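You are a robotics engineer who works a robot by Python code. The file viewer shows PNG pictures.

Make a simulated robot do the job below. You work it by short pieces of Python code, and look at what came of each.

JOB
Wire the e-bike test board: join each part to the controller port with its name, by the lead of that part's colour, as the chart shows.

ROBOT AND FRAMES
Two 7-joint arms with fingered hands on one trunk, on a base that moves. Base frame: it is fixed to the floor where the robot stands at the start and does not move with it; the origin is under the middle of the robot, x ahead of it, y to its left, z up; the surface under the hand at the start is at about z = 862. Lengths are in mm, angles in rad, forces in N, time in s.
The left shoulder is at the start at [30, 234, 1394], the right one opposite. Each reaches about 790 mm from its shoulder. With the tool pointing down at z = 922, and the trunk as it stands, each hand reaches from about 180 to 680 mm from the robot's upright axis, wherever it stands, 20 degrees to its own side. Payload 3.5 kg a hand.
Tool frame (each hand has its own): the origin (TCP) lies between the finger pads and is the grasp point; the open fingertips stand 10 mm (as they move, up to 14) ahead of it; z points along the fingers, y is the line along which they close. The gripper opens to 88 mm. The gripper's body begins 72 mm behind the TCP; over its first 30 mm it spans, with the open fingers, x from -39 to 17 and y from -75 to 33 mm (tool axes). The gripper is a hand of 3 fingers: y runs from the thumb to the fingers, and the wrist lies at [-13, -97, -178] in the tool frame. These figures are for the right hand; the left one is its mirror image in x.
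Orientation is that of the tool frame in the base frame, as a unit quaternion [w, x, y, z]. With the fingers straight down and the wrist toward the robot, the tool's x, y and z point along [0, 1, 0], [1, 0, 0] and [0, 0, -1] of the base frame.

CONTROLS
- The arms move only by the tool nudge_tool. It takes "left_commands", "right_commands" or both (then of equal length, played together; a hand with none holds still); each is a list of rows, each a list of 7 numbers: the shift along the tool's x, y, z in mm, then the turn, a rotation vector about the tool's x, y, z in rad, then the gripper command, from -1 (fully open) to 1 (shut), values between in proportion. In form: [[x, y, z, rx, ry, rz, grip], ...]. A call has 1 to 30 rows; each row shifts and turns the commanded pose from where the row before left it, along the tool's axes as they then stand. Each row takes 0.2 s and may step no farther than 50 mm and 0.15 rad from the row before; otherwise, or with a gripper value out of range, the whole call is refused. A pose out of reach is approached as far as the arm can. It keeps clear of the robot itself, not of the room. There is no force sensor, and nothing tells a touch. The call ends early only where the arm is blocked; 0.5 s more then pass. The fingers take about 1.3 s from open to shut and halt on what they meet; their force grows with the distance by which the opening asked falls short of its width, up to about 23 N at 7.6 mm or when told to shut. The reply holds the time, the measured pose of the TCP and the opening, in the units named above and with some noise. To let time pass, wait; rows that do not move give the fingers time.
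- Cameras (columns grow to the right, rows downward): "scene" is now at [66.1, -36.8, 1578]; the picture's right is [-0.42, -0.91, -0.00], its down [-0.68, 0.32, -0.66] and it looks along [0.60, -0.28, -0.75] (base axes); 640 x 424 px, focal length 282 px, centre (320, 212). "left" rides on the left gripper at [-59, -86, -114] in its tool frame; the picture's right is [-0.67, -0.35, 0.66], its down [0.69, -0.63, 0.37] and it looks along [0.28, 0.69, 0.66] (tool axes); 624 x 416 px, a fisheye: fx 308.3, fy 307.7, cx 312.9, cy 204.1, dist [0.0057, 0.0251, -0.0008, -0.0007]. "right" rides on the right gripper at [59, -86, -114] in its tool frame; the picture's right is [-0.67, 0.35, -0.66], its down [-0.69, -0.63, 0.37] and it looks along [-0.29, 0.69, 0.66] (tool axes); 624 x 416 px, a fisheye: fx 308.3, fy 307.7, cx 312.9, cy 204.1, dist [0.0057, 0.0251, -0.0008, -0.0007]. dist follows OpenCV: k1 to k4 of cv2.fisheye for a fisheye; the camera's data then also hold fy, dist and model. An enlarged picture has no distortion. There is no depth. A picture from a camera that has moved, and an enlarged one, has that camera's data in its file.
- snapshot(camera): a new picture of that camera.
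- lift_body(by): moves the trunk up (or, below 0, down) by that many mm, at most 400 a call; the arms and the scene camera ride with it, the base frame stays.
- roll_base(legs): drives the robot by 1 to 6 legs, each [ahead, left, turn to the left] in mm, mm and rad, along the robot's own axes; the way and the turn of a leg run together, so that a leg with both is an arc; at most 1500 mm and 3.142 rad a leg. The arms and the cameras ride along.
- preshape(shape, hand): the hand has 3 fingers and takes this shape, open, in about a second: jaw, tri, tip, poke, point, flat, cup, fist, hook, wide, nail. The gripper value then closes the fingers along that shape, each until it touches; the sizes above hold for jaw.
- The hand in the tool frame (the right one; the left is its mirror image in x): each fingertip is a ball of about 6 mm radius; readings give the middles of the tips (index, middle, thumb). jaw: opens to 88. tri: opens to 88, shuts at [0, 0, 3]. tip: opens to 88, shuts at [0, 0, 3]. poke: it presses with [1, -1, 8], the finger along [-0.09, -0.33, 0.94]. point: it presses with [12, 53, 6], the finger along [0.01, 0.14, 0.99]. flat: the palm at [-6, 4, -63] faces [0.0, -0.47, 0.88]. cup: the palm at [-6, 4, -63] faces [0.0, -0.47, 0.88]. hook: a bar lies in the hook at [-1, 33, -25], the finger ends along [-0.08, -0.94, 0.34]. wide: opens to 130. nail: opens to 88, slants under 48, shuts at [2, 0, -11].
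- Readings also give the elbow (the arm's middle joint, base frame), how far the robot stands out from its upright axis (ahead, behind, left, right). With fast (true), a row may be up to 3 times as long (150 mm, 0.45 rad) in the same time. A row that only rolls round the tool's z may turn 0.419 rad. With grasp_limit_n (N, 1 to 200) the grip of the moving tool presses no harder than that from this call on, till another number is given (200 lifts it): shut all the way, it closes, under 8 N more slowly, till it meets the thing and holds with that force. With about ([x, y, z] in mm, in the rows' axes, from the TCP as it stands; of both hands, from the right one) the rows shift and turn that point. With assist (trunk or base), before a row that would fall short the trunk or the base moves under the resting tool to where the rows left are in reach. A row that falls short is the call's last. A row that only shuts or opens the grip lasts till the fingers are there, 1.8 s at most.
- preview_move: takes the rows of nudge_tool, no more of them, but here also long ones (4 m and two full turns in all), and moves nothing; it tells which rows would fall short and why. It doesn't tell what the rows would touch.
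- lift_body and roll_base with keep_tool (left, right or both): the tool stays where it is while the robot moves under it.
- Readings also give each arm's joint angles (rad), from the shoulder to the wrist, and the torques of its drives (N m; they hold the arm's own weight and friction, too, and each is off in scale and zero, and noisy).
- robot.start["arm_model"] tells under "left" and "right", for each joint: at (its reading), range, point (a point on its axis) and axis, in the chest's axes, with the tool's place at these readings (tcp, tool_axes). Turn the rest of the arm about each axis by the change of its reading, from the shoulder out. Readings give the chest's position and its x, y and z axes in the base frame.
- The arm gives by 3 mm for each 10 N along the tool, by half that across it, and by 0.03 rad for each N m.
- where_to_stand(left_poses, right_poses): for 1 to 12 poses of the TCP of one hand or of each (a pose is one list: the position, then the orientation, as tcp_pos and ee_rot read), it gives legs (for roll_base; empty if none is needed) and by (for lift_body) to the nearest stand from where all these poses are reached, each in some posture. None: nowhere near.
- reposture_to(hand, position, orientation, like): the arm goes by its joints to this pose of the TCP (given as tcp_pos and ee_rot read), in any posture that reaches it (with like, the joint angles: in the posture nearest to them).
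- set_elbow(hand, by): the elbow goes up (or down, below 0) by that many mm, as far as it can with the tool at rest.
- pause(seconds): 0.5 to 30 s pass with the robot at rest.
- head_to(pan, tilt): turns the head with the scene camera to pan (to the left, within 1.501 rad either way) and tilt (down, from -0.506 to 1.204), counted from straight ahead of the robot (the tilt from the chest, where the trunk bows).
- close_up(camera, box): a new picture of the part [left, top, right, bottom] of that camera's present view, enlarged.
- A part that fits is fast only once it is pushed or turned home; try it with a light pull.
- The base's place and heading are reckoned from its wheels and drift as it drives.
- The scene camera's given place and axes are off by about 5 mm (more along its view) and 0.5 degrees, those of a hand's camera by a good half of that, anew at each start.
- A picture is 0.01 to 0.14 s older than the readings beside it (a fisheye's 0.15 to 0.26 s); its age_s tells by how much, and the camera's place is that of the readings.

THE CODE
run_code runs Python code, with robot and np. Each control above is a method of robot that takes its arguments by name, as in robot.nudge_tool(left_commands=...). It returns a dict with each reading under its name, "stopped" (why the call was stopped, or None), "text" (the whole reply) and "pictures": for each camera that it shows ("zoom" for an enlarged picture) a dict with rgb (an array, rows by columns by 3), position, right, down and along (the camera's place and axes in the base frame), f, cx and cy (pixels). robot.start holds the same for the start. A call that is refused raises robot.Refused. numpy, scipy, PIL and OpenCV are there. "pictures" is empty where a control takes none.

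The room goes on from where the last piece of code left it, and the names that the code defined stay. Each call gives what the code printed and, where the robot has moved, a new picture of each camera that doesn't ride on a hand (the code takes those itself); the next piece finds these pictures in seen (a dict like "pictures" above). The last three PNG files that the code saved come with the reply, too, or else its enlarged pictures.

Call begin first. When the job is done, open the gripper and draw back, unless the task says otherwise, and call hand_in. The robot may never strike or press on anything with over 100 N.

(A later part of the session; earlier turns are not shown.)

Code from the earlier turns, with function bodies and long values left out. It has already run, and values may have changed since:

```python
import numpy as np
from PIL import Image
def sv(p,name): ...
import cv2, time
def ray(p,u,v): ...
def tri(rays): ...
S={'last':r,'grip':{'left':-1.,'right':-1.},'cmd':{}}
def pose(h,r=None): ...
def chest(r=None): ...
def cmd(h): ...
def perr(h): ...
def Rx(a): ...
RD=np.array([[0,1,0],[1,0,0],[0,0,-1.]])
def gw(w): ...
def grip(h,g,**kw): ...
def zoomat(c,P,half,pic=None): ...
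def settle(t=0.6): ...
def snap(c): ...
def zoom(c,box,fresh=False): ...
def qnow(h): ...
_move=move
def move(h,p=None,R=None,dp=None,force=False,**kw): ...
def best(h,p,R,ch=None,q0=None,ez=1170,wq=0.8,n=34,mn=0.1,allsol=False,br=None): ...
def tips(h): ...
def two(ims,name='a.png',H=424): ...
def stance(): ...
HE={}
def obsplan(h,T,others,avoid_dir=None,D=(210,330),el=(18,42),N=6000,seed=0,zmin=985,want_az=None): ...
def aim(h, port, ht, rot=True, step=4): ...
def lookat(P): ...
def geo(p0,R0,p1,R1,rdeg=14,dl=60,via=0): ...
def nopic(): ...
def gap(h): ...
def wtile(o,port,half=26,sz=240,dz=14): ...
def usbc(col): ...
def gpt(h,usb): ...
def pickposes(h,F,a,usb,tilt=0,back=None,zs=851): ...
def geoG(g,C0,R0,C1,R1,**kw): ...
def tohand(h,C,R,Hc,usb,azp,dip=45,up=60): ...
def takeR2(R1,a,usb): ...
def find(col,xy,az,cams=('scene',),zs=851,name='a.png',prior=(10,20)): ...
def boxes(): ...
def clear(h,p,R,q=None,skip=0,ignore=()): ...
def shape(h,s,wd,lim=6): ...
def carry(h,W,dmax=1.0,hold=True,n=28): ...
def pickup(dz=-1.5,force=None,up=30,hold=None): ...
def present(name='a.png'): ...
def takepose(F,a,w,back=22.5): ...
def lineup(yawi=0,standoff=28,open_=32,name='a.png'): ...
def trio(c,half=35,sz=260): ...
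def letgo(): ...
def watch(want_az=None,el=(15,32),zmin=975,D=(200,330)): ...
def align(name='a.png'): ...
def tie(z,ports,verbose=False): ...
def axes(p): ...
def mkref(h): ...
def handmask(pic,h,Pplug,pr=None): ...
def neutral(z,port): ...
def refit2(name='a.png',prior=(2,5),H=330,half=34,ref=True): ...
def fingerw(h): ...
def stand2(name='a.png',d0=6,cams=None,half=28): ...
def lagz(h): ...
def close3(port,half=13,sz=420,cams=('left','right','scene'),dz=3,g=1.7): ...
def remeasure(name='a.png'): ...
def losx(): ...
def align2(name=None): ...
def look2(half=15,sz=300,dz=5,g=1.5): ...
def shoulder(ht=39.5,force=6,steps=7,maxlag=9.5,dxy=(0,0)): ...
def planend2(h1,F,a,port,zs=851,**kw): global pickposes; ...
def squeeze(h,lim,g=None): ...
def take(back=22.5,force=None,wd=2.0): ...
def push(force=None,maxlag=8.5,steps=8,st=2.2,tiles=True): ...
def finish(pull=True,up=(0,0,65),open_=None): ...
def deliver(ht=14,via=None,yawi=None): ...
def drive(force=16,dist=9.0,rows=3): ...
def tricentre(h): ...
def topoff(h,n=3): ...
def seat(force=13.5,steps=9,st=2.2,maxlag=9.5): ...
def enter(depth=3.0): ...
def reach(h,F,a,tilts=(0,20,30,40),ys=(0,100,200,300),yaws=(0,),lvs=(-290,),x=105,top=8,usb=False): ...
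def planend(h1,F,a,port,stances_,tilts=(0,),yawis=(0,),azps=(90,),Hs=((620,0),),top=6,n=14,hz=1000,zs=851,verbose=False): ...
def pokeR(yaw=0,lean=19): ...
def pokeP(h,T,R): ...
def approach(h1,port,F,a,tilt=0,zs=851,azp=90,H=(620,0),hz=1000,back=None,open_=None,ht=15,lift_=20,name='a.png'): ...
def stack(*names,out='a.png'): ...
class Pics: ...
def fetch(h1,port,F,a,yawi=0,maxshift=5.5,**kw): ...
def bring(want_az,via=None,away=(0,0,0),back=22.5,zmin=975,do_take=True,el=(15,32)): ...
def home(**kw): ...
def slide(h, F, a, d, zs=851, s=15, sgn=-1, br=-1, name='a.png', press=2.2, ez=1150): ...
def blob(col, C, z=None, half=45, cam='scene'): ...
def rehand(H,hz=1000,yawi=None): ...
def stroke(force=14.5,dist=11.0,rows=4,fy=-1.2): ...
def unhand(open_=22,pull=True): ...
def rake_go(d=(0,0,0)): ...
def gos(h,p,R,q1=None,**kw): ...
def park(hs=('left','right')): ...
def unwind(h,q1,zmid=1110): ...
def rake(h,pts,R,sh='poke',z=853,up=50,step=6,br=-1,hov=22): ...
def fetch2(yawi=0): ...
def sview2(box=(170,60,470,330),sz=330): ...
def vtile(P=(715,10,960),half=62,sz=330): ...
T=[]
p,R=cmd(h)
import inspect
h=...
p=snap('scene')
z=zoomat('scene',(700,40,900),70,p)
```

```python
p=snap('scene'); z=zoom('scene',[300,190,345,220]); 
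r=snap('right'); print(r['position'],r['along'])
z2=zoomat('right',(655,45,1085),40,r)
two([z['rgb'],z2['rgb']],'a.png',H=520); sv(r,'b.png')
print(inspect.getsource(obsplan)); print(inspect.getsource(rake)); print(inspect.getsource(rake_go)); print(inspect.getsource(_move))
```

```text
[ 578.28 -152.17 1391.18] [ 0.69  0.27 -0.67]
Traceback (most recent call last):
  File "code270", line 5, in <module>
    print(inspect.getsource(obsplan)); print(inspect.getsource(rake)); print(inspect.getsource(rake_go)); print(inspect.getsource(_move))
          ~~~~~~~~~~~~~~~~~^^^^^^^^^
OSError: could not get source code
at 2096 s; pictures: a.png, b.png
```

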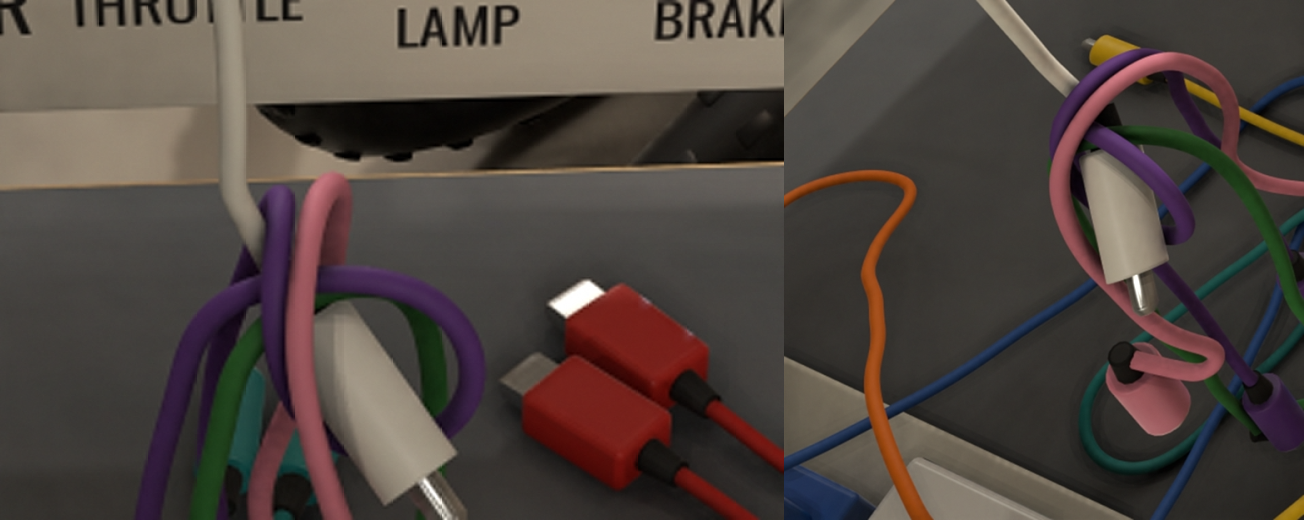

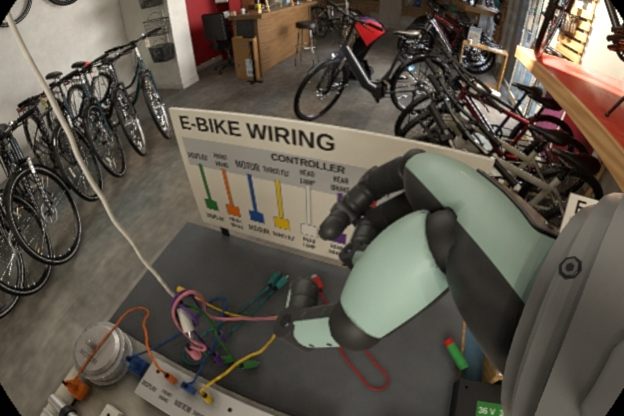

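```python
import types
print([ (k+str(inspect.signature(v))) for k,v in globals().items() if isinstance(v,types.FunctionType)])
print(HE)
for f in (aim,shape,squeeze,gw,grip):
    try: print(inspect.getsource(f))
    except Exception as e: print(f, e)
nopic()
```

```text
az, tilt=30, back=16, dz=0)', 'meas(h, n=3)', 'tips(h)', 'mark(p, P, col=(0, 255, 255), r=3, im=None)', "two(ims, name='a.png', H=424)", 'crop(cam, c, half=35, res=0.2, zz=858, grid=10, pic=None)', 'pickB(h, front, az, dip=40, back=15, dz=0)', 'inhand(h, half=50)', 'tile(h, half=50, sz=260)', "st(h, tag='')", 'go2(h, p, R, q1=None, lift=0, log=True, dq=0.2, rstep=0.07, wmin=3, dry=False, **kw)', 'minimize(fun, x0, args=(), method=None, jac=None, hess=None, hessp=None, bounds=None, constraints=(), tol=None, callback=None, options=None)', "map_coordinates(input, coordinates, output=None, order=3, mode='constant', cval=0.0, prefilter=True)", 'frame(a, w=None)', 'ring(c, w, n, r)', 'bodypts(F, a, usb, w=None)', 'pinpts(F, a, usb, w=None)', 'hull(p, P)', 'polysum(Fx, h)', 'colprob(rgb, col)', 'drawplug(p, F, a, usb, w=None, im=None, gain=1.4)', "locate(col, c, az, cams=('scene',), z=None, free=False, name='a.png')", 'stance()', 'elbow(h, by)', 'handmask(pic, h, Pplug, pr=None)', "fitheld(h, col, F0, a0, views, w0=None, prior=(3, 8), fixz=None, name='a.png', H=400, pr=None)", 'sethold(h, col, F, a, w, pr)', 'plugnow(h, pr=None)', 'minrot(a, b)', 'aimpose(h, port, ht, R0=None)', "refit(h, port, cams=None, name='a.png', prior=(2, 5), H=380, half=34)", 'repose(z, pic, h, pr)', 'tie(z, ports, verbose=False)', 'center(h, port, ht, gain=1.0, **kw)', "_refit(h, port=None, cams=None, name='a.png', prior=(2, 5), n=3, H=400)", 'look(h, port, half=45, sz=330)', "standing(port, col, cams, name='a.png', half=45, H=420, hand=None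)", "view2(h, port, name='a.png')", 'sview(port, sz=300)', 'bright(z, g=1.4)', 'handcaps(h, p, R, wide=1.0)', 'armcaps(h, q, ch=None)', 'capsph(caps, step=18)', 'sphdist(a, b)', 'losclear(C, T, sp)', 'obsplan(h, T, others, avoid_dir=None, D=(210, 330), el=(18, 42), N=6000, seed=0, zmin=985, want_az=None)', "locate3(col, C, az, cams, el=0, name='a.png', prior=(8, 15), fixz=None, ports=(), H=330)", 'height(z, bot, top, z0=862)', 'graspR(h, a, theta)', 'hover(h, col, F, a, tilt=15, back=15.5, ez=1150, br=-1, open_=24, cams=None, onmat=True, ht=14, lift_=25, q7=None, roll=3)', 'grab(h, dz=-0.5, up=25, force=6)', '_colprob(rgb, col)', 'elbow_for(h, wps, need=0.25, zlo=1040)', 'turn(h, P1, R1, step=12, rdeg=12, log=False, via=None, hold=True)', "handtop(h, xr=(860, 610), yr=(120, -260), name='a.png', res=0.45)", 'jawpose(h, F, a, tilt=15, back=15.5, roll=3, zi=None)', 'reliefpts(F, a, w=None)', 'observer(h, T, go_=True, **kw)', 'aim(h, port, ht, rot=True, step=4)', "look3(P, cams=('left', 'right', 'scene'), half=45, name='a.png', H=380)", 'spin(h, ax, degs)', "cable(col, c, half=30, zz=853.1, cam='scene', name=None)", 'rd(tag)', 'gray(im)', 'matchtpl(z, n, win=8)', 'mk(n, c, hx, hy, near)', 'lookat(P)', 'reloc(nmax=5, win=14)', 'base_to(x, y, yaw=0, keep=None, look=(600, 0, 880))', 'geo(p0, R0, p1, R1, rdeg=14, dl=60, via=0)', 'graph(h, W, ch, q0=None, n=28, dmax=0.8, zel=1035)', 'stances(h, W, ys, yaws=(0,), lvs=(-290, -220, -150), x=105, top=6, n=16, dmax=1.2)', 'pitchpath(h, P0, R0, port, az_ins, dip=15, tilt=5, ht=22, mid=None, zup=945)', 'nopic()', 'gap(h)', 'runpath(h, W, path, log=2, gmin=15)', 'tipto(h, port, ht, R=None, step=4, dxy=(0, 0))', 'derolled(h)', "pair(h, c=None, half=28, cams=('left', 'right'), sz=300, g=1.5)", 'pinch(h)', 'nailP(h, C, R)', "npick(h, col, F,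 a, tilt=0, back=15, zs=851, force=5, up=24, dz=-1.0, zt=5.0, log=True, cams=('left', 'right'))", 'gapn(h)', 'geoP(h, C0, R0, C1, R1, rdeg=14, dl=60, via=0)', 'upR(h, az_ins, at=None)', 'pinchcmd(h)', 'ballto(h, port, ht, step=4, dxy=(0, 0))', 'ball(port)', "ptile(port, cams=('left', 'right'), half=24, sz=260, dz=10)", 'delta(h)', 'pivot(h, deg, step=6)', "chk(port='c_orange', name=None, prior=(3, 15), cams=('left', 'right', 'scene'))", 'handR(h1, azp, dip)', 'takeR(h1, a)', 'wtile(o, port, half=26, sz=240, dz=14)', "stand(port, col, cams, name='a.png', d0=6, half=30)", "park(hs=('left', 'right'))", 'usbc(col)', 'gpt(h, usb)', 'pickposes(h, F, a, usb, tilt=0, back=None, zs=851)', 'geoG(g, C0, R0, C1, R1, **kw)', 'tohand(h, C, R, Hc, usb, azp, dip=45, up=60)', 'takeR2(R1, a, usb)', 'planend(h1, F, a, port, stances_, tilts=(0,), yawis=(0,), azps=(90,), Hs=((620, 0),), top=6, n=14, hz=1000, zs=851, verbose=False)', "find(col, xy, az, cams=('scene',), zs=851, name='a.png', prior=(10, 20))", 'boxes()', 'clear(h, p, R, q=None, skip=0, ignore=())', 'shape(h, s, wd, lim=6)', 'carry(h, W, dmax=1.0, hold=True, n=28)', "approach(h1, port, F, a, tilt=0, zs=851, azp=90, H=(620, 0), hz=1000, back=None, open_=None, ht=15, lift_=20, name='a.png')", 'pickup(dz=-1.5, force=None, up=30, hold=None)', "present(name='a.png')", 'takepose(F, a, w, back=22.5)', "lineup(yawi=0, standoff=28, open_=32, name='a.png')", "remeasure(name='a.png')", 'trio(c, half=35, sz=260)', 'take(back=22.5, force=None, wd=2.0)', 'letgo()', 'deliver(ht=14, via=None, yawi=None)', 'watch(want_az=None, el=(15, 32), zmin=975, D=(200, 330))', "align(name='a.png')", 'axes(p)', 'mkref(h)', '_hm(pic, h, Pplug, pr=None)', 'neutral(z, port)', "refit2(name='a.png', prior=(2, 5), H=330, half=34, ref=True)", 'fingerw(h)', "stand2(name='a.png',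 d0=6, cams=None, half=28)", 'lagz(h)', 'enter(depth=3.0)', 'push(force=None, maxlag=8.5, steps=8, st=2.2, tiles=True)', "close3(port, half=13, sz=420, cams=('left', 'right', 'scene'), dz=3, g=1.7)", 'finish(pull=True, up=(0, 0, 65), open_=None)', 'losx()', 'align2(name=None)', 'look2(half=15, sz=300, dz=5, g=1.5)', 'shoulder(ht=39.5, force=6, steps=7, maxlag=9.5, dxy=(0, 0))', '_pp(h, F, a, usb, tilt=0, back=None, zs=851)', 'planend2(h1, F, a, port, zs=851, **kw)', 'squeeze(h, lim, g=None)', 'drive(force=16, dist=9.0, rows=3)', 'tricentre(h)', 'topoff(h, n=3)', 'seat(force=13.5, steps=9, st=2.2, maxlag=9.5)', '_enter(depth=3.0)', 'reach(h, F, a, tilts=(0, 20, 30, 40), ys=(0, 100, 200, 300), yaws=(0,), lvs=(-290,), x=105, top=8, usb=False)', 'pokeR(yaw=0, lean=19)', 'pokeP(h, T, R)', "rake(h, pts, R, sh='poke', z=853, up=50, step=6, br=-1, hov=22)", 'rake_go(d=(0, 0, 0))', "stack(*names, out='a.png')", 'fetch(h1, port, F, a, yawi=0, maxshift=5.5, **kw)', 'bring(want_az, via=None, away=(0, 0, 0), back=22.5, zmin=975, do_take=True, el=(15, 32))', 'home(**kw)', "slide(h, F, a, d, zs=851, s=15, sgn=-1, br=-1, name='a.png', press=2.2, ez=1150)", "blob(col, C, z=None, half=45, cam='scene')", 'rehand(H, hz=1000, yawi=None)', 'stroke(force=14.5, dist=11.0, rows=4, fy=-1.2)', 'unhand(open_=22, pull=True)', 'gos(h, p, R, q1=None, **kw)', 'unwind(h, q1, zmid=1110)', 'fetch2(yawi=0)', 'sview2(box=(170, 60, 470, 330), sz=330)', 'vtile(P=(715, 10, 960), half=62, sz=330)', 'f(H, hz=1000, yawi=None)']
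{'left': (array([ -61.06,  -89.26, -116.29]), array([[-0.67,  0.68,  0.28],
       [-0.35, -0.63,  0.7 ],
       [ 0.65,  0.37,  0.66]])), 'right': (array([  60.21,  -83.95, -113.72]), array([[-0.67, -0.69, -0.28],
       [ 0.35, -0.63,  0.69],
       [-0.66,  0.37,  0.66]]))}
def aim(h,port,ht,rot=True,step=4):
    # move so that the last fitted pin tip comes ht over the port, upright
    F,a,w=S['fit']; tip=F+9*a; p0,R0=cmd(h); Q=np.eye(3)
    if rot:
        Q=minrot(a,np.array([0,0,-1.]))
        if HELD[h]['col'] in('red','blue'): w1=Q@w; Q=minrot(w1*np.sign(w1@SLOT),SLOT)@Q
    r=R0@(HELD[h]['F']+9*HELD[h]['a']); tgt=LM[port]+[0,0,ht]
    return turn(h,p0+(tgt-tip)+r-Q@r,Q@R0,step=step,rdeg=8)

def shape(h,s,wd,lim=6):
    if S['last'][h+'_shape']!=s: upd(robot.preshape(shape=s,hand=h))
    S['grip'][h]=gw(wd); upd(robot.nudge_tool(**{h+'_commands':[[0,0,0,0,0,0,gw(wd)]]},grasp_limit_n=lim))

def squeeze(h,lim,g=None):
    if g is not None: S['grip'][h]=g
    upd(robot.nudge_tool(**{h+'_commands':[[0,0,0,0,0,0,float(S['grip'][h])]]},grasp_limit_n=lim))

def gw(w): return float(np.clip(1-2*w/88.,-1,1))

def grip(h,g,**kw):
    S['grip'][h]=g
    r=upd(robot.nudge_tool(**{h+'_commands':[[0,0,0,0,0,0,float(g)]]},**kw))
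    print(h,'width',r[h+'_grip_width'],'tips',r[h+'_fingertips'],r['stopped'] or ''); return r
at 2096 s; pictures: a.png
```

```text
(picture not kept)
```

```python
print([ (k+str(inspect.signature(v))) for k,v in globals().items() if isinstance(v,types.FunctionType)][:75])
nopic()
```

```text
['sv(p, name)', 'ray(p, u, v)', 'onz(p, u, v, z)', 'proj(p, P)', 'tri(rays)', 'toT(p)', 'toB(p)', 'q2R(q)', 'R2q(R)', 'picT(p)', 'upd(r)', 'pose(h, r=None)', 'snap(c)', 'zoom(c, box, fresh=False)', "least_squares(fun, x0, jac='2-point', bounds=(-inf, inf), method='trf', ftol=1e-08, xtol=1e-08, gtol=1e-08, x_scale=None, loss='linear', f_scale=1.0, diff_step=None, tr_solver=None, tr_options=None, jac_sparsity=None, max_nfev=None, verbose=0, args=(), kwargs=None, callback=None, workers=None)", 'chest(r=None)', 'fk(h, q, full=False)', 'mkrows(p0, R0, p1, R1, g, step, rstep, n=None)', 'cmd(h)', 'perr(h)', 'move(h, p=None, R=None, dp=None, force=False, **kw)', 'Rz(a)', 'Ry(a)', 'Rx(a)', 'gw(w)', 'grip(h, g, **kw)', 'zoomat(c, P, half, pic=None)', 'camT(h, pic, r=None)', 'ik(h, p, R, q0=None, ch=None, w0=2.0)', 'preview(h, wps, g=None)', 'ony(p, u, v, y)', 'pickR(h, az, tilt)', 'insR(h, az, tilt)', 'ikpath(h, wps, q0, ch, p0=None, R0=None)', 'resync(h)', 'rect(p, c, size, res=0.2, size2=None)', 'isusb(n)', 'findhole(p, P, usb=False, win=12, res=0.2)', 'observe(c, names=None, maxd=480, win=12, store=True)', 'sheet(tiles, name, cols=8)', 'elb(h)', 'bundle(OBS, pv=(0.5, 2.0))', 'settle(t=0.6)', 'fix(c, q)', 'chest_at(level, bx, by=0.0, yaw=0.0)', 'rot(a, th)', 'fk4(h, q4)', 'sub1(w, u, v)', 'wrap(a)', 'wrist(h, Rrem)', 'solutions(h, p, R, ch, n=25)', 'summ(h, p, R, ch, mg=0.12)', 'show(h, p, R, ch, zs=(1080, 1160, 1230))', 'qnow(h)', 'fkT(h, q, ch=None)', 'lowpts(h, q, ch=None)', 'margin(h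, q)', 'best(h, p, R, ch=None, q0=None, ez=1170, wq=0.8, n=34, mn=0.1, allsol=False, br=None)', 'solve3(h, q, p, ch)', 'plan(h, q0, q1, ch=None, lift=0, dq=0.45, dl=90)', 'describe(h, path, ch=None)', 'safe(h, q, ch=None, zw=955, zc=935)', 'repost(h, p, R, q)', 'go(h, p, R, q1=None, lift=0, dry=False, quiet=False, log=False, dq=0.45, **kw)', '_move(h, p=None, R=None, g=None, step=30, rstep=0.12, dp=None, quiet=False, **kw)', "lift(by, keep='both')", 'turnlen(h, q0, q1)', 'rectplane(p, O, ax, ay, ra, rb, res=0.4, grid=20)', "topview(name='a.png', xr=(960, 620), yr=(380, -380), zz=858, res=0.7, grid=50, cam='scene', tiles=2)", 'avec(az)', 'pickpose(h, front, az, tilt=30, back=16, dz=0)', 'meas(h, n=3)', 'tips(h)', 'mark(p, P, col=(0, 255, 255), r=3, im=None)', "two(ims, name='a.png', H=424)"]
at 2096 s; pictures: a.png
```

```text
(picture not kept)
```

```python
print(z['rgb'].shape,z2['rgb'].shape)
s1=z['rgb'].shape[0]/520; s2=z2['rgb'].shape[0]/520
def T2(a,b): 
    r=tri([ray(z,a[0]*s1,a[1]*s1),ray(z2,(b[0]-784)*s2,b[1]*s2)]); return r
for n,a,b in (('front',(420,478),(1135,280)),('kink',(255,240),(1078,92)),('loop',(472,385),(1183,222)),('pinktop',(332,180),(1130,75))):
    try: print(n,T2(a,b))
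    except Exception as e: print(e, ray(z,10,10))
nopic()
```

```text
(424, 640, 3) (624, 624, 3)
front (array([ 653.41,   28.26, 1082.47]), [1.74, 1.74])
kink (array([ 676.14,   51.78, 1109.49]), [0.94, 0.94])
loop (array([ 664.95,   21.01, 1090.61]), [0.77, 0.77])
pinktop (array([ 682.04,   40.29, 1114.85]), [1.41, 1.41])
at 2096 s; pictures: a.png
```

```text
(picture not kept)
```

```python
Rg=Rx(55)@RD; Pg=np.array([665,-75,1135.])
sol=best('right',Pg,Rg,allsol=True)
for c,q,el in sol[:6]: print(round(c,2),q.round(2),np.round(el))
print(qnow('right'))
nopic()
```

```text
0.87 [ 0.73  0.79 -0.7   1.43 -1.8   0.66 -2.67] [ 311. -357. 1233.]
0.91 [ 0.77  0.84 -0.8   1.43 -1.71  0.58 -2.64] [ 316. -364. 1248.]
0.93 [ 0.69  0.74 -0.6   1.42 -1.89  0.74 -2.7 ] [ 307. -348. 1218.]
1.05 [ 0.82  0.88 -0.9   1.43 -1.62  0.51 -2.63] [ 320. -369. 1263.]
1.08 [ 0.65  0.67 -0.5   1.42 -1.98  0.83 -2.74] [ 303. -337. 1203.]
1.32 [ 0.62  0.61 -0.4   1.42 -2.07  0.92 -2.8 ] [ 300. -324. 1189.]
[ 1.12  1.14 -0.96  1.59 -1.71  0.79 -2.46]
at 2096 s; pictures: a.png
```

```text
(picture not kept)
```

```python
print([j['range'] for j in robot.start['arm_model']['right']['joints']] if 'joints' in robot.start['arm_model']['right'] else robot.start['arm_model']['right'].keys())
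shape('right','tip',30)
ok=gos('right',Pg,Rg,q1=sol[0][1]); print(ok,pose('right')[0],qnow('right')); settle(1.0)
Hh=np.array([665,35,1092.])
r=snap('right'); z2=zoomat('right',Hh,55,r); p=snap('scene'); z=zoomat('scene',Hh,17,p)
two([z['rgb'],z2['rgb']],'a.png',H=520); sv(r,'b.png')
```

```text
dict_keys(['at', 'range', 'point', 'axis', 'slides', 'tcp', 'tool_axes'])
True [ 664.76  -75.   1134.  ] [ 0.75  0.81 -0.74  1.44 -1.78  0.63 -2.63]
at 2102 s; pictures: scene, a.png, b.png
```

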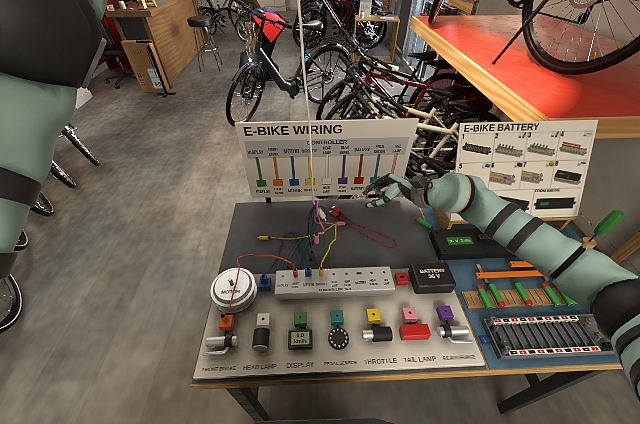

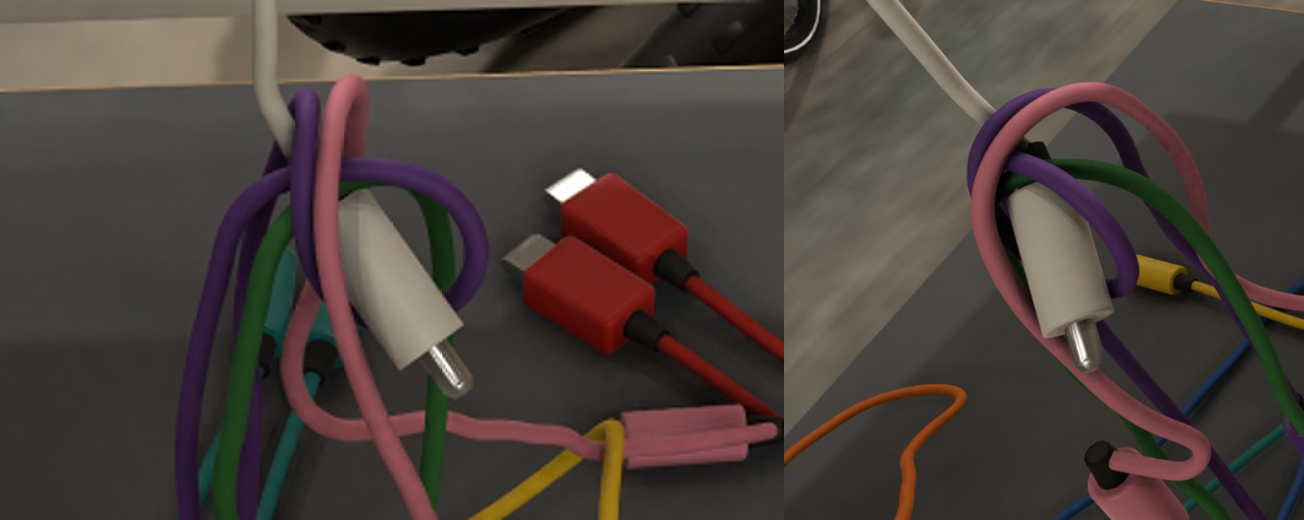

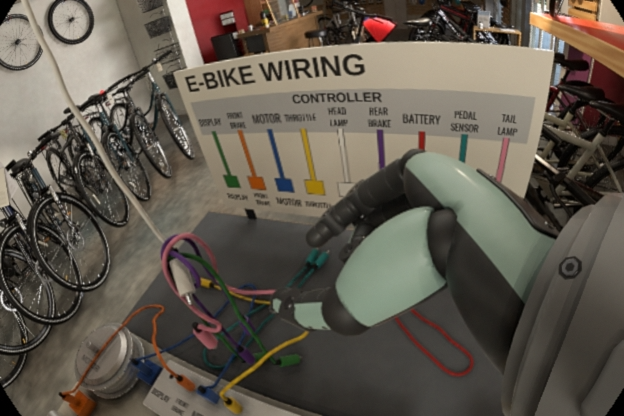

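```python
s1=z['rgb'].shape[0]/520; s2=z2['rgb'].shape[0]/520
def dense(L,n=12):
    L=np.array(L,float); return np.concatenate([np.linspace(L[i],L[i+1],n,endpoint=False) for i in range(len(L)-1)]+[L[-1:]])
A=[(350,167),(390,168),(425,178),(452,197),(470,222),(477,250),(473,278),(460,300)]
B=dense([(1015,160),(1040,170),(1070,192),(1098,218),(1118,245),(1128,270),(1125,285),(1113,290)])
print('front',T2((432,345),(1078,325)),'tip',T2((463,390),(1088,370)),'rear',T2((350,200),(1025,190)))
for a in A:
    rs=[T2(a,b) for b in B]; i=int(np.argmin([r_[1][0] for r_ in rs])); print(a,B[i].round(),rs[i][0].round(1),rs[i][1])
z3=zoomat('right',(720,0,940),130,r); z4=zoomat('scene',(720,0,940),42,p)
two([z4['rgb'],z3['rgb']],'a.png',H=520)
```

```text
front (array([ 653.16,   29.2 , 1083.06]), [0.96, 0.96]) tip (array([ 647.38,   24.35, 1078.45]), [0.9, 0.9]) rear (array([ 666.41,   42.24, 1103.76]), [0.71, 0.71])
(350, 167) [1015.  160.] [ 668.    42.3 1110.1] [0.3, 0.3]
(390, 168) [1028.  165.] [ 666.1   36.  1112. ] [0.01, 0.01]
(425, 178) [1052.  179.] [ 665.5   30.4 1110.1] [0.03, 0.03]
(452, 197) [1077.  198.] [ 664.9   26.  1106.3] [0.0, 0.0]
(470, 222) [1100.  220.] [ 664.6   23.1 1101. ] [0.08, 0.08]
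(477, 250) [1116.  243.] [ 664.2   21.9 1095.1] [0.09, 0.09]
(473, 278) [1126.  264.] [ 663.7   22.5 1089. ] [0.02, 0.02]
(460, 300) [1126.  278.] [ 663.4   24.6 1084.3] [0.02, 0.02]
at 2102 s; pictures: a.png
```

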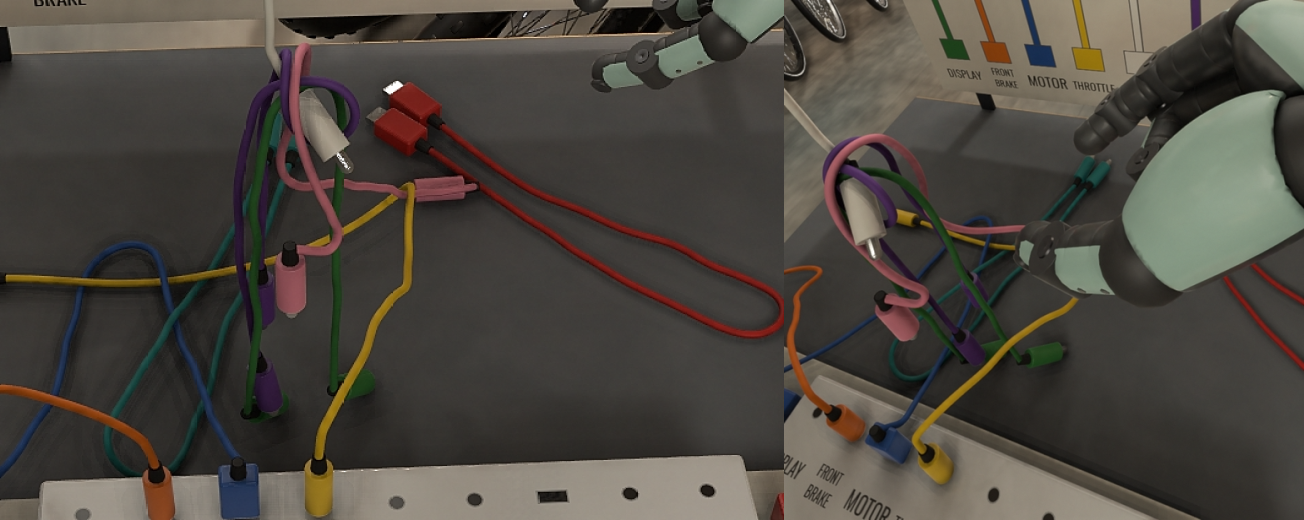

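```python
shape('right','jaw',20,lim=5)
Rg=Rx(62)@RD; Pc=np.array([664.5,22.8,1099.]); zt=Rg[:,2]
move('right',Pc-zt*45,Rg,step=15,quiet=True); settle(0.6); e=perr('right')[0]; print(e,tips('right'))
def hv(P=Hh,sz=430,half=55,hs=18):
    global z,z2
    z2=zoomat('right',P,half); z=zoomat('scene',P,hs); return np.hstack([cv2.resize(z['rgb'],(int(sz*640/424),sz)),cv2.resize(z2['rgb'],(sz,sz),interpolation=cv2.INTER_AREA)])
t0=hv()
move('right',Pc-zt*2-0.7*e,Rg,step=6,quiet=True,force=True); settle(0.6); print(pose('right')[0],tips('right'))
t1=hv(); Image.fromarray(np.vstack([t0,t1])).save('a.png')
```

```text
[-0.45  0.35 -0.93] [[ 679.55  -11.73 1121.92]
 [ 680.03  -18.37 1110.27]
 [ 647.45  -14.1  1118.59]]
[ 665.24   22.08 1101.1 ] [[ 680.74   26.93 1103.82]
 [ 681.22   20.29 1092.17]
 [ 648.64   24.56 1100.49]]
at 2110 s; pictures: scene, a.png
```

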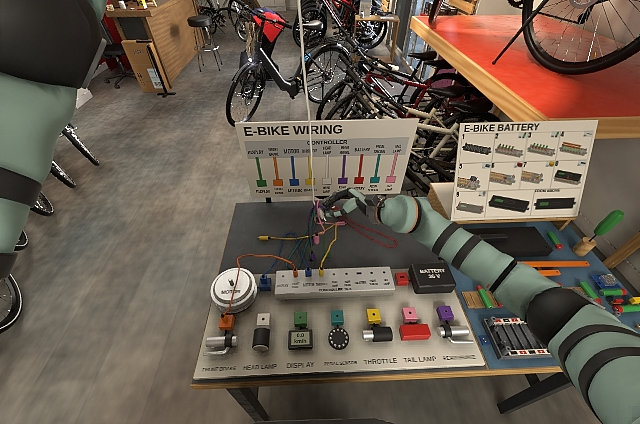

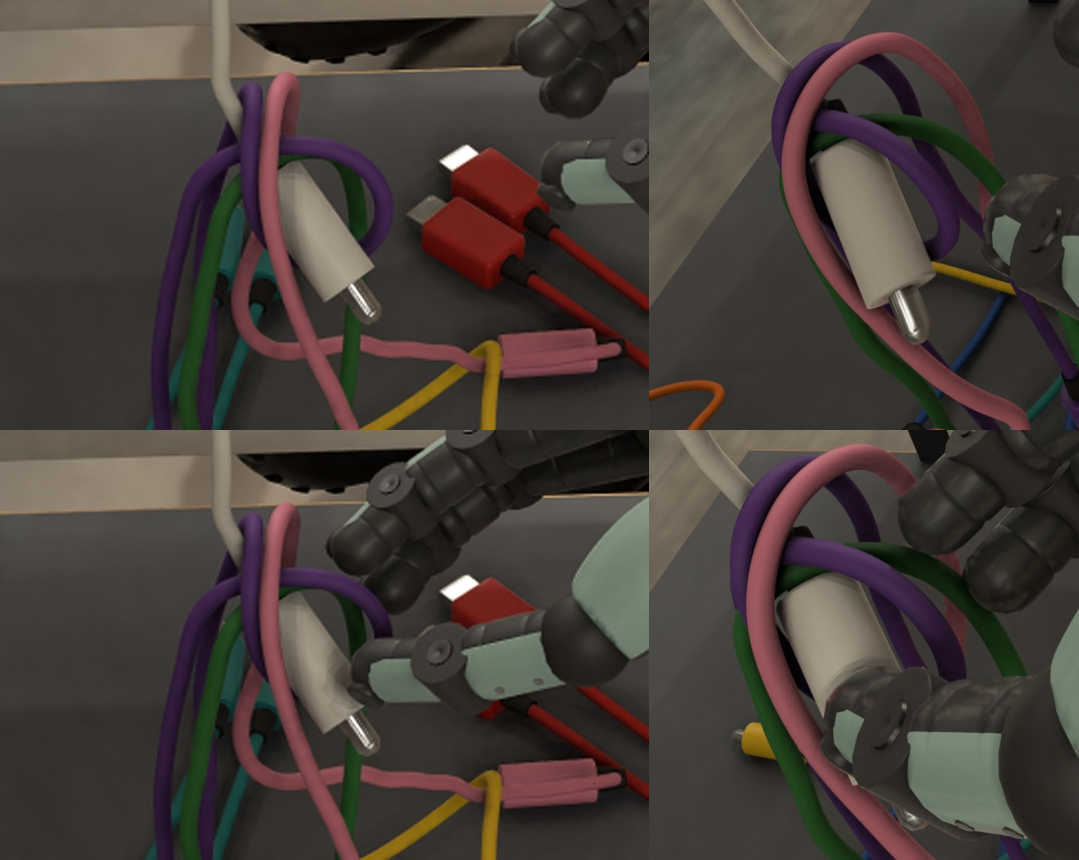

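```python
move('right',dp=zt*1.5+[0,0,-0.5],step=3,quiet=True,force=True); squeeze('right',6,1.0); settle(0.8); print(gap('right'),S['last']['right_fingertips'])
t0=hv()
move('right',dp=[-5,-14,-8],step=4,quiet=True,force=True); settle(0.6); print(gap('right'))
t1=hv(Hh+[0,-8,-4]); Image.fromarray(np.vstack([t0,t1])).save('a.png')
```

```text
11.5 [[6.1, 1.8, 3.6], [-8.8, 2.4, 3.8], [0.7, -9.4, 3.2]]
11.5
at 2114 s; pictures: scene, a.png
```

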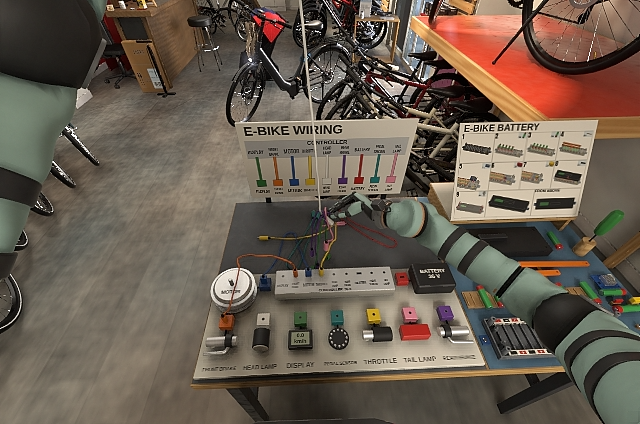

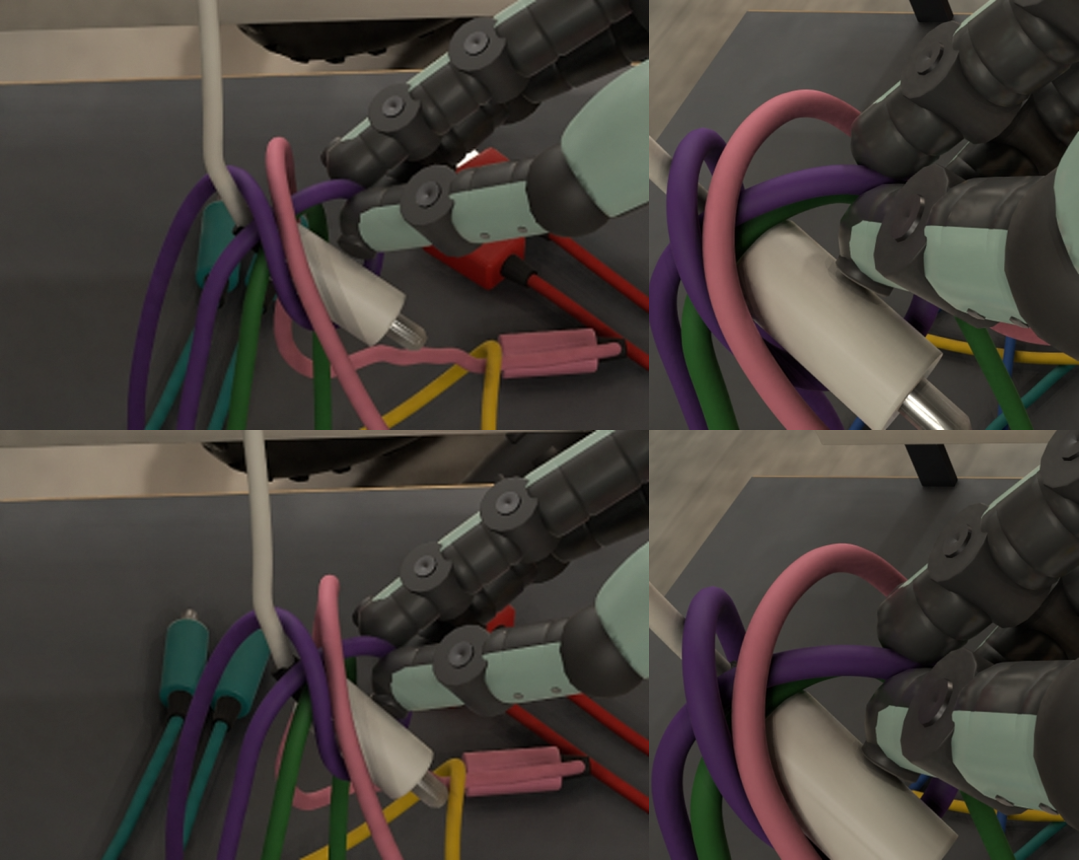

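```python
T=[]
for d in ([-3,-6,-12],[-2,-4,-12]):
    move('right',dp=d,step=4,quiet=True,force=True); settle(0.5); print(gap('right'),gap('left'),S['last']['left_fingertips'],perr('left')[0])
    T.append(hv(pose('right')[0]+[0,12,0],hs=20,half=70))
Image.fromarray(np.vstack(T)).save('a.png')
```

```text
10.55 15.299999999999999 [[-6.5, 2.3, 4.7], [7.6, 8.9, 5.0], [0.2, -9.7, 2.7]] [-0.82  0.38  0.1 ]
9.3 15.299999999999999 [[-6.5, 2.3, 4.7], [7.6, 8.9, 5.0], [0.2, -9.7, 2.7]] [-0.82  0.38 -0.1 ]
at 2122 s; pictures: scene, a.png
```

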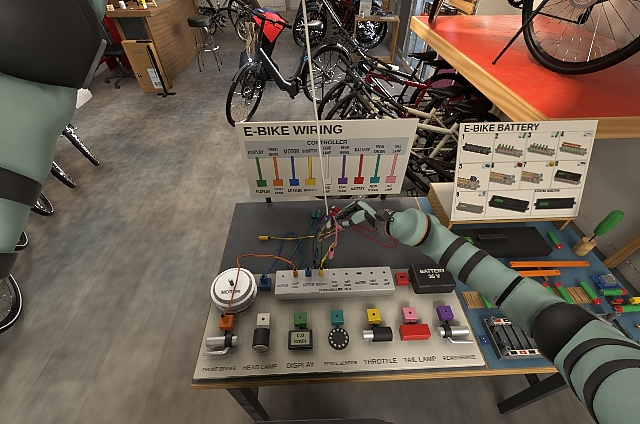

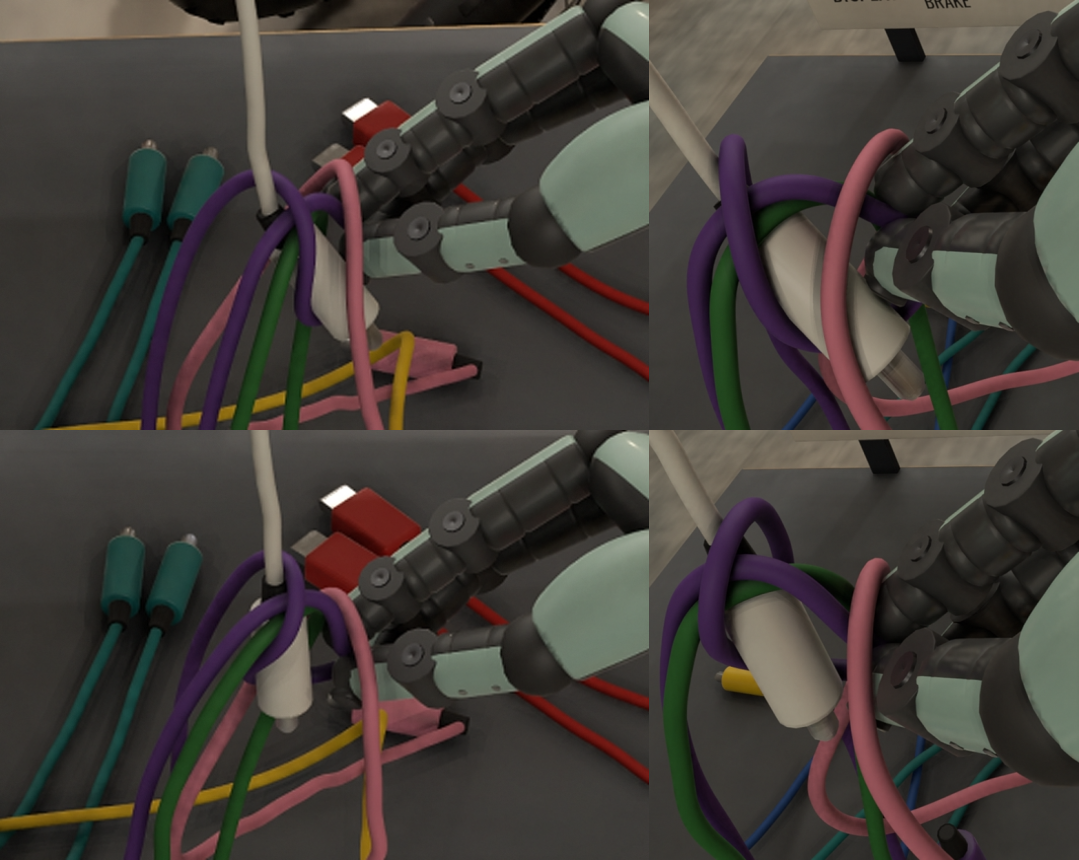

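```python
l=snap('left'); zl=zoomat('left',pose('left')[0],70,l); two([l['rgb'],zl['rgb']],'a.png',H=480); print(S['last']['left_fingertips'],S['last']['left_grip_width'],pose('right')[0])
```

```text
[[-6.5, 2.3, 4.7], [7.6, 8.9, 5.0], [0.2, -9.7, 2.7]] 0.0 [ 655.09   -2.29 1067.6 ]
at 2126 s; pictures: a.png
```

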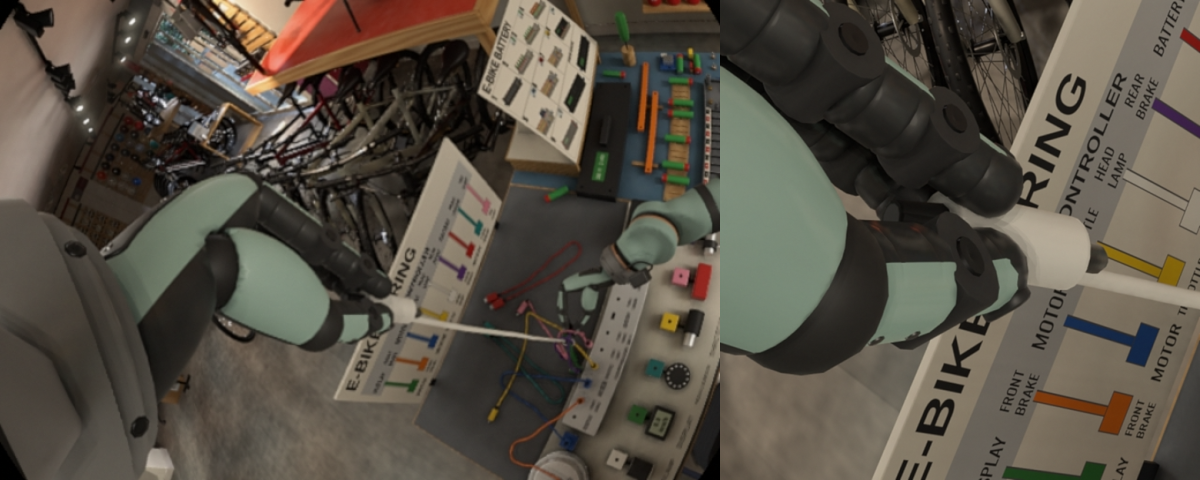

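```python
T=[]
for d in ([-3,3,-14],[-4,6,-14]):
    move('right',dp=d,step=4,quiet=True,force=True); settle(0.5); print(gap('right'),gap('left'),S['last']['left_fingertips'],perr('left')[0])
    T.append(hv(pose('right')[0]+[0,12,12],hs=22,half=80))
    if gap('left')<14.5: break
Image.fromarray(np.vstack(T)).save('a.png')
```

```text
9.3 15.299999999999999 [[-6.5, 2.3, 4.7], [7.6, 8.9, 5.0], [0.2, -9.7, 2.7]] [-1.26 -0.74  0.  ]
9.3 15.299999999999999 [[-6.5, 2.3, 4.7], [7.6, 8.9, 5.0], [0.2, -9.7, 2.7]] [-1.29 -0.64  0.  ]
at 2130 s; pictures: scene, a.png
```

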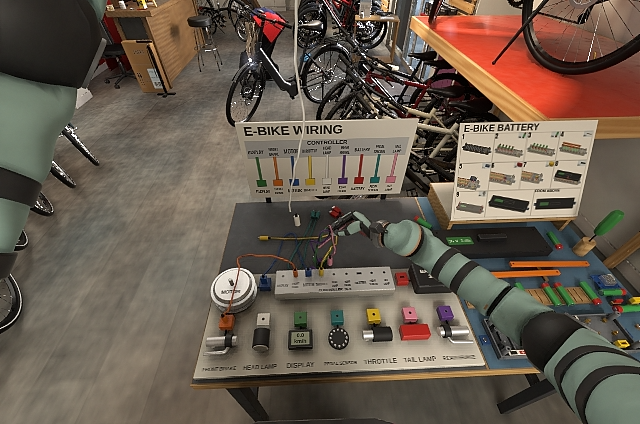

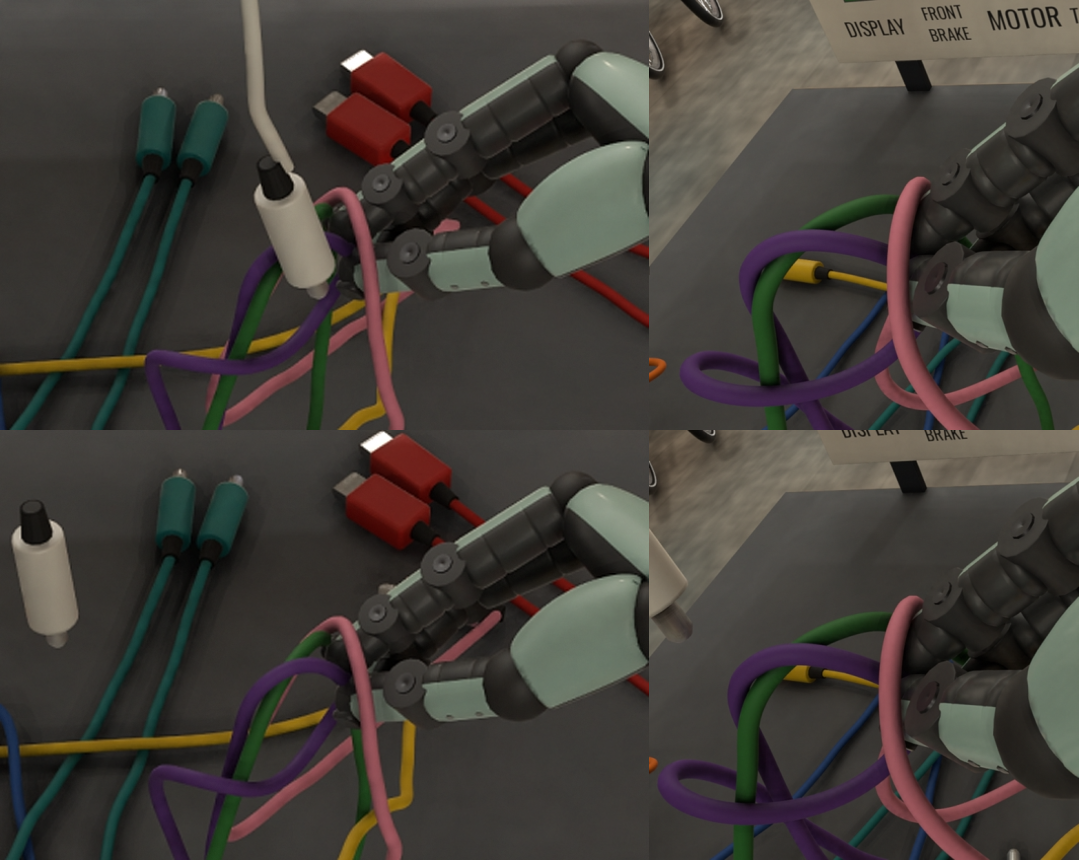

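```python
settle(2.0); p=snap('scene'); z=zoomat('scene',(700,0,930),45,p); r=snap('right'); z2=zoomat('right',(690,10,920),110,r)
two([z['rgb'],z2['rgb']],'a.png',H=560); sv(r,'b.png'); print(pose('right')[0])
```

```text
[ 647.74    7.9  1038.8 ]
at 2136 s; pictures: scene, a.png, b.png
```

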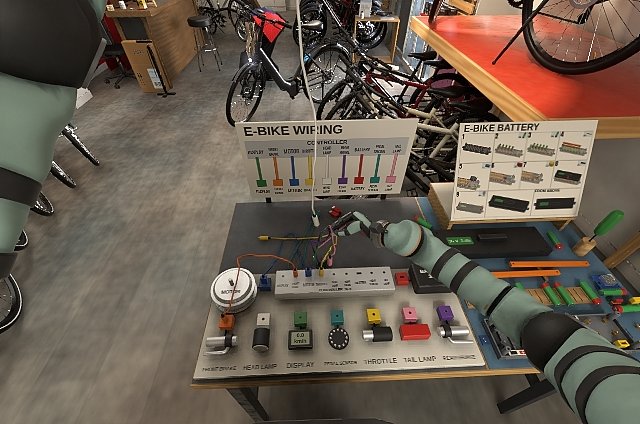

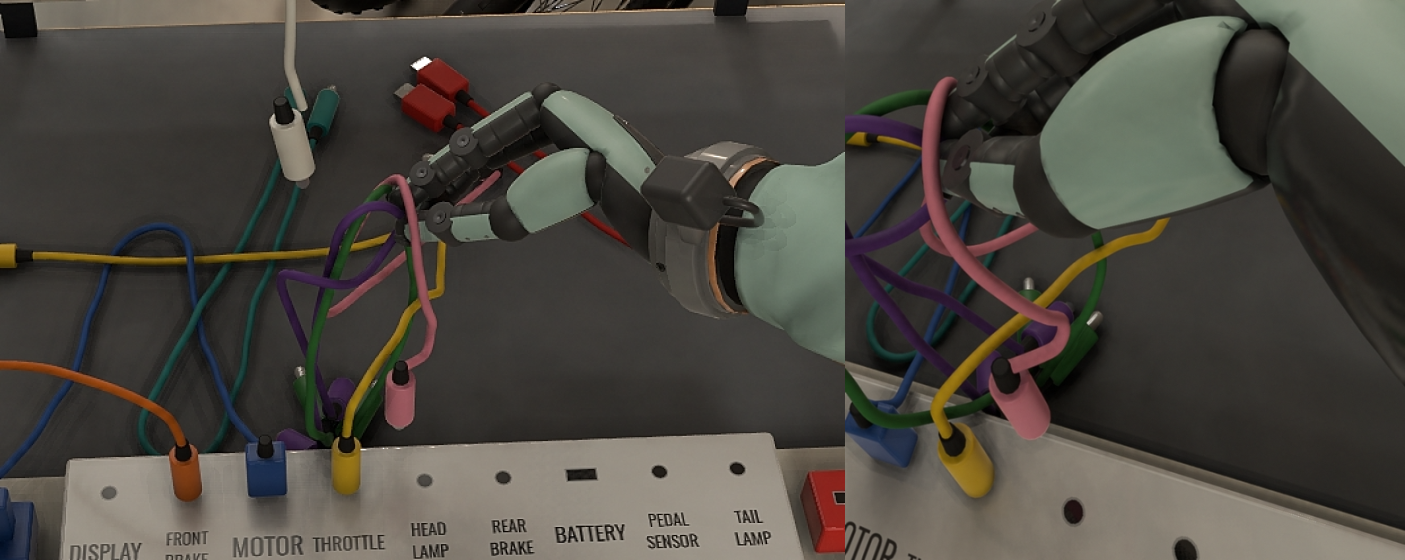

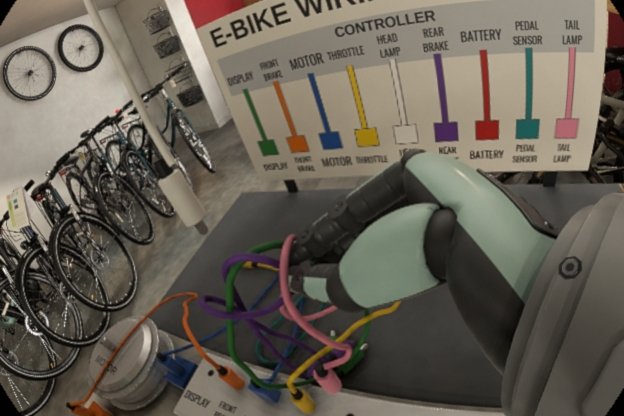

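```python
p0,R0=cmd('left'); print(p0)
carry('left',geo(p0,R0,np.array([690,235,1535.]),R0,dl=45)); print(gap('left'),pose('left')[0],qnow('left'))
T=[]
def bv(P=(700,0,960),hs=48,sz=400):
    z=zoomat('scene',P,hs); z2=zoomat('right',P,120); return np.hstack([cv2.resize(z['rgb'],(int(sz*640/424),sz)),cv2.resize(z2['rgb'],(sz,sz),interpolation=cv2.INTER_AREA)])
for d in ([25,25,35],[8,5,45]):
    move('right',dp=d,step=10,quiet=True); settle(0.8); print(gap('right'),pose('right')[0]); T.append(bv())
Image.fromarray(np.vstack(T)).save('a.png')
```

```text
[ 637.84   58.65 1559.6 ]
15.299999999999999 [ 689.87  234.46 1535.5 ] [ 1.91  0.59 -0.48  0.5   1.81 -2.08  0.49]
9.3 [ 672.02   31.48 1074.5 ]
9.3 [ 679.88   37.65 1118.9 ]
at 2151 s; pictures: scene, a.png
```

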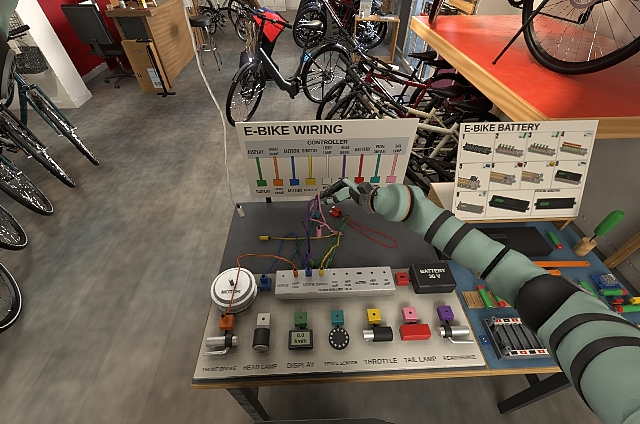

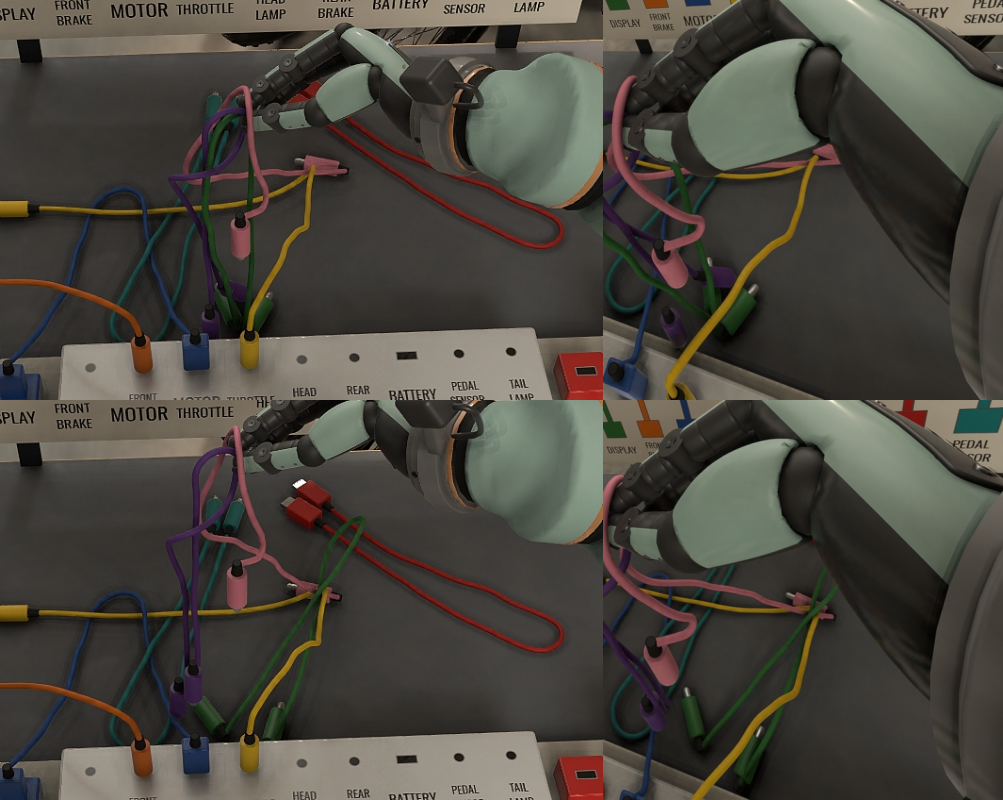

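```python
p=snap('scene'); z=zoomat('scene',(740,10,900),42,p); r=snap('right'); z2=zoomat('right',(700,30,900),90,r); l=snap('left'); z3=zoomat('left',(740,10,880),50,l)
two([z['rgb'],z2['rgb']],'a.png',H=520); sv(z3,'b.png'); s1=z['rgb'].shape[0]/520; s2=z2['rgb'].shape[0]/520
```

```text
at 2155 s; pictures: a.png, b.png
```

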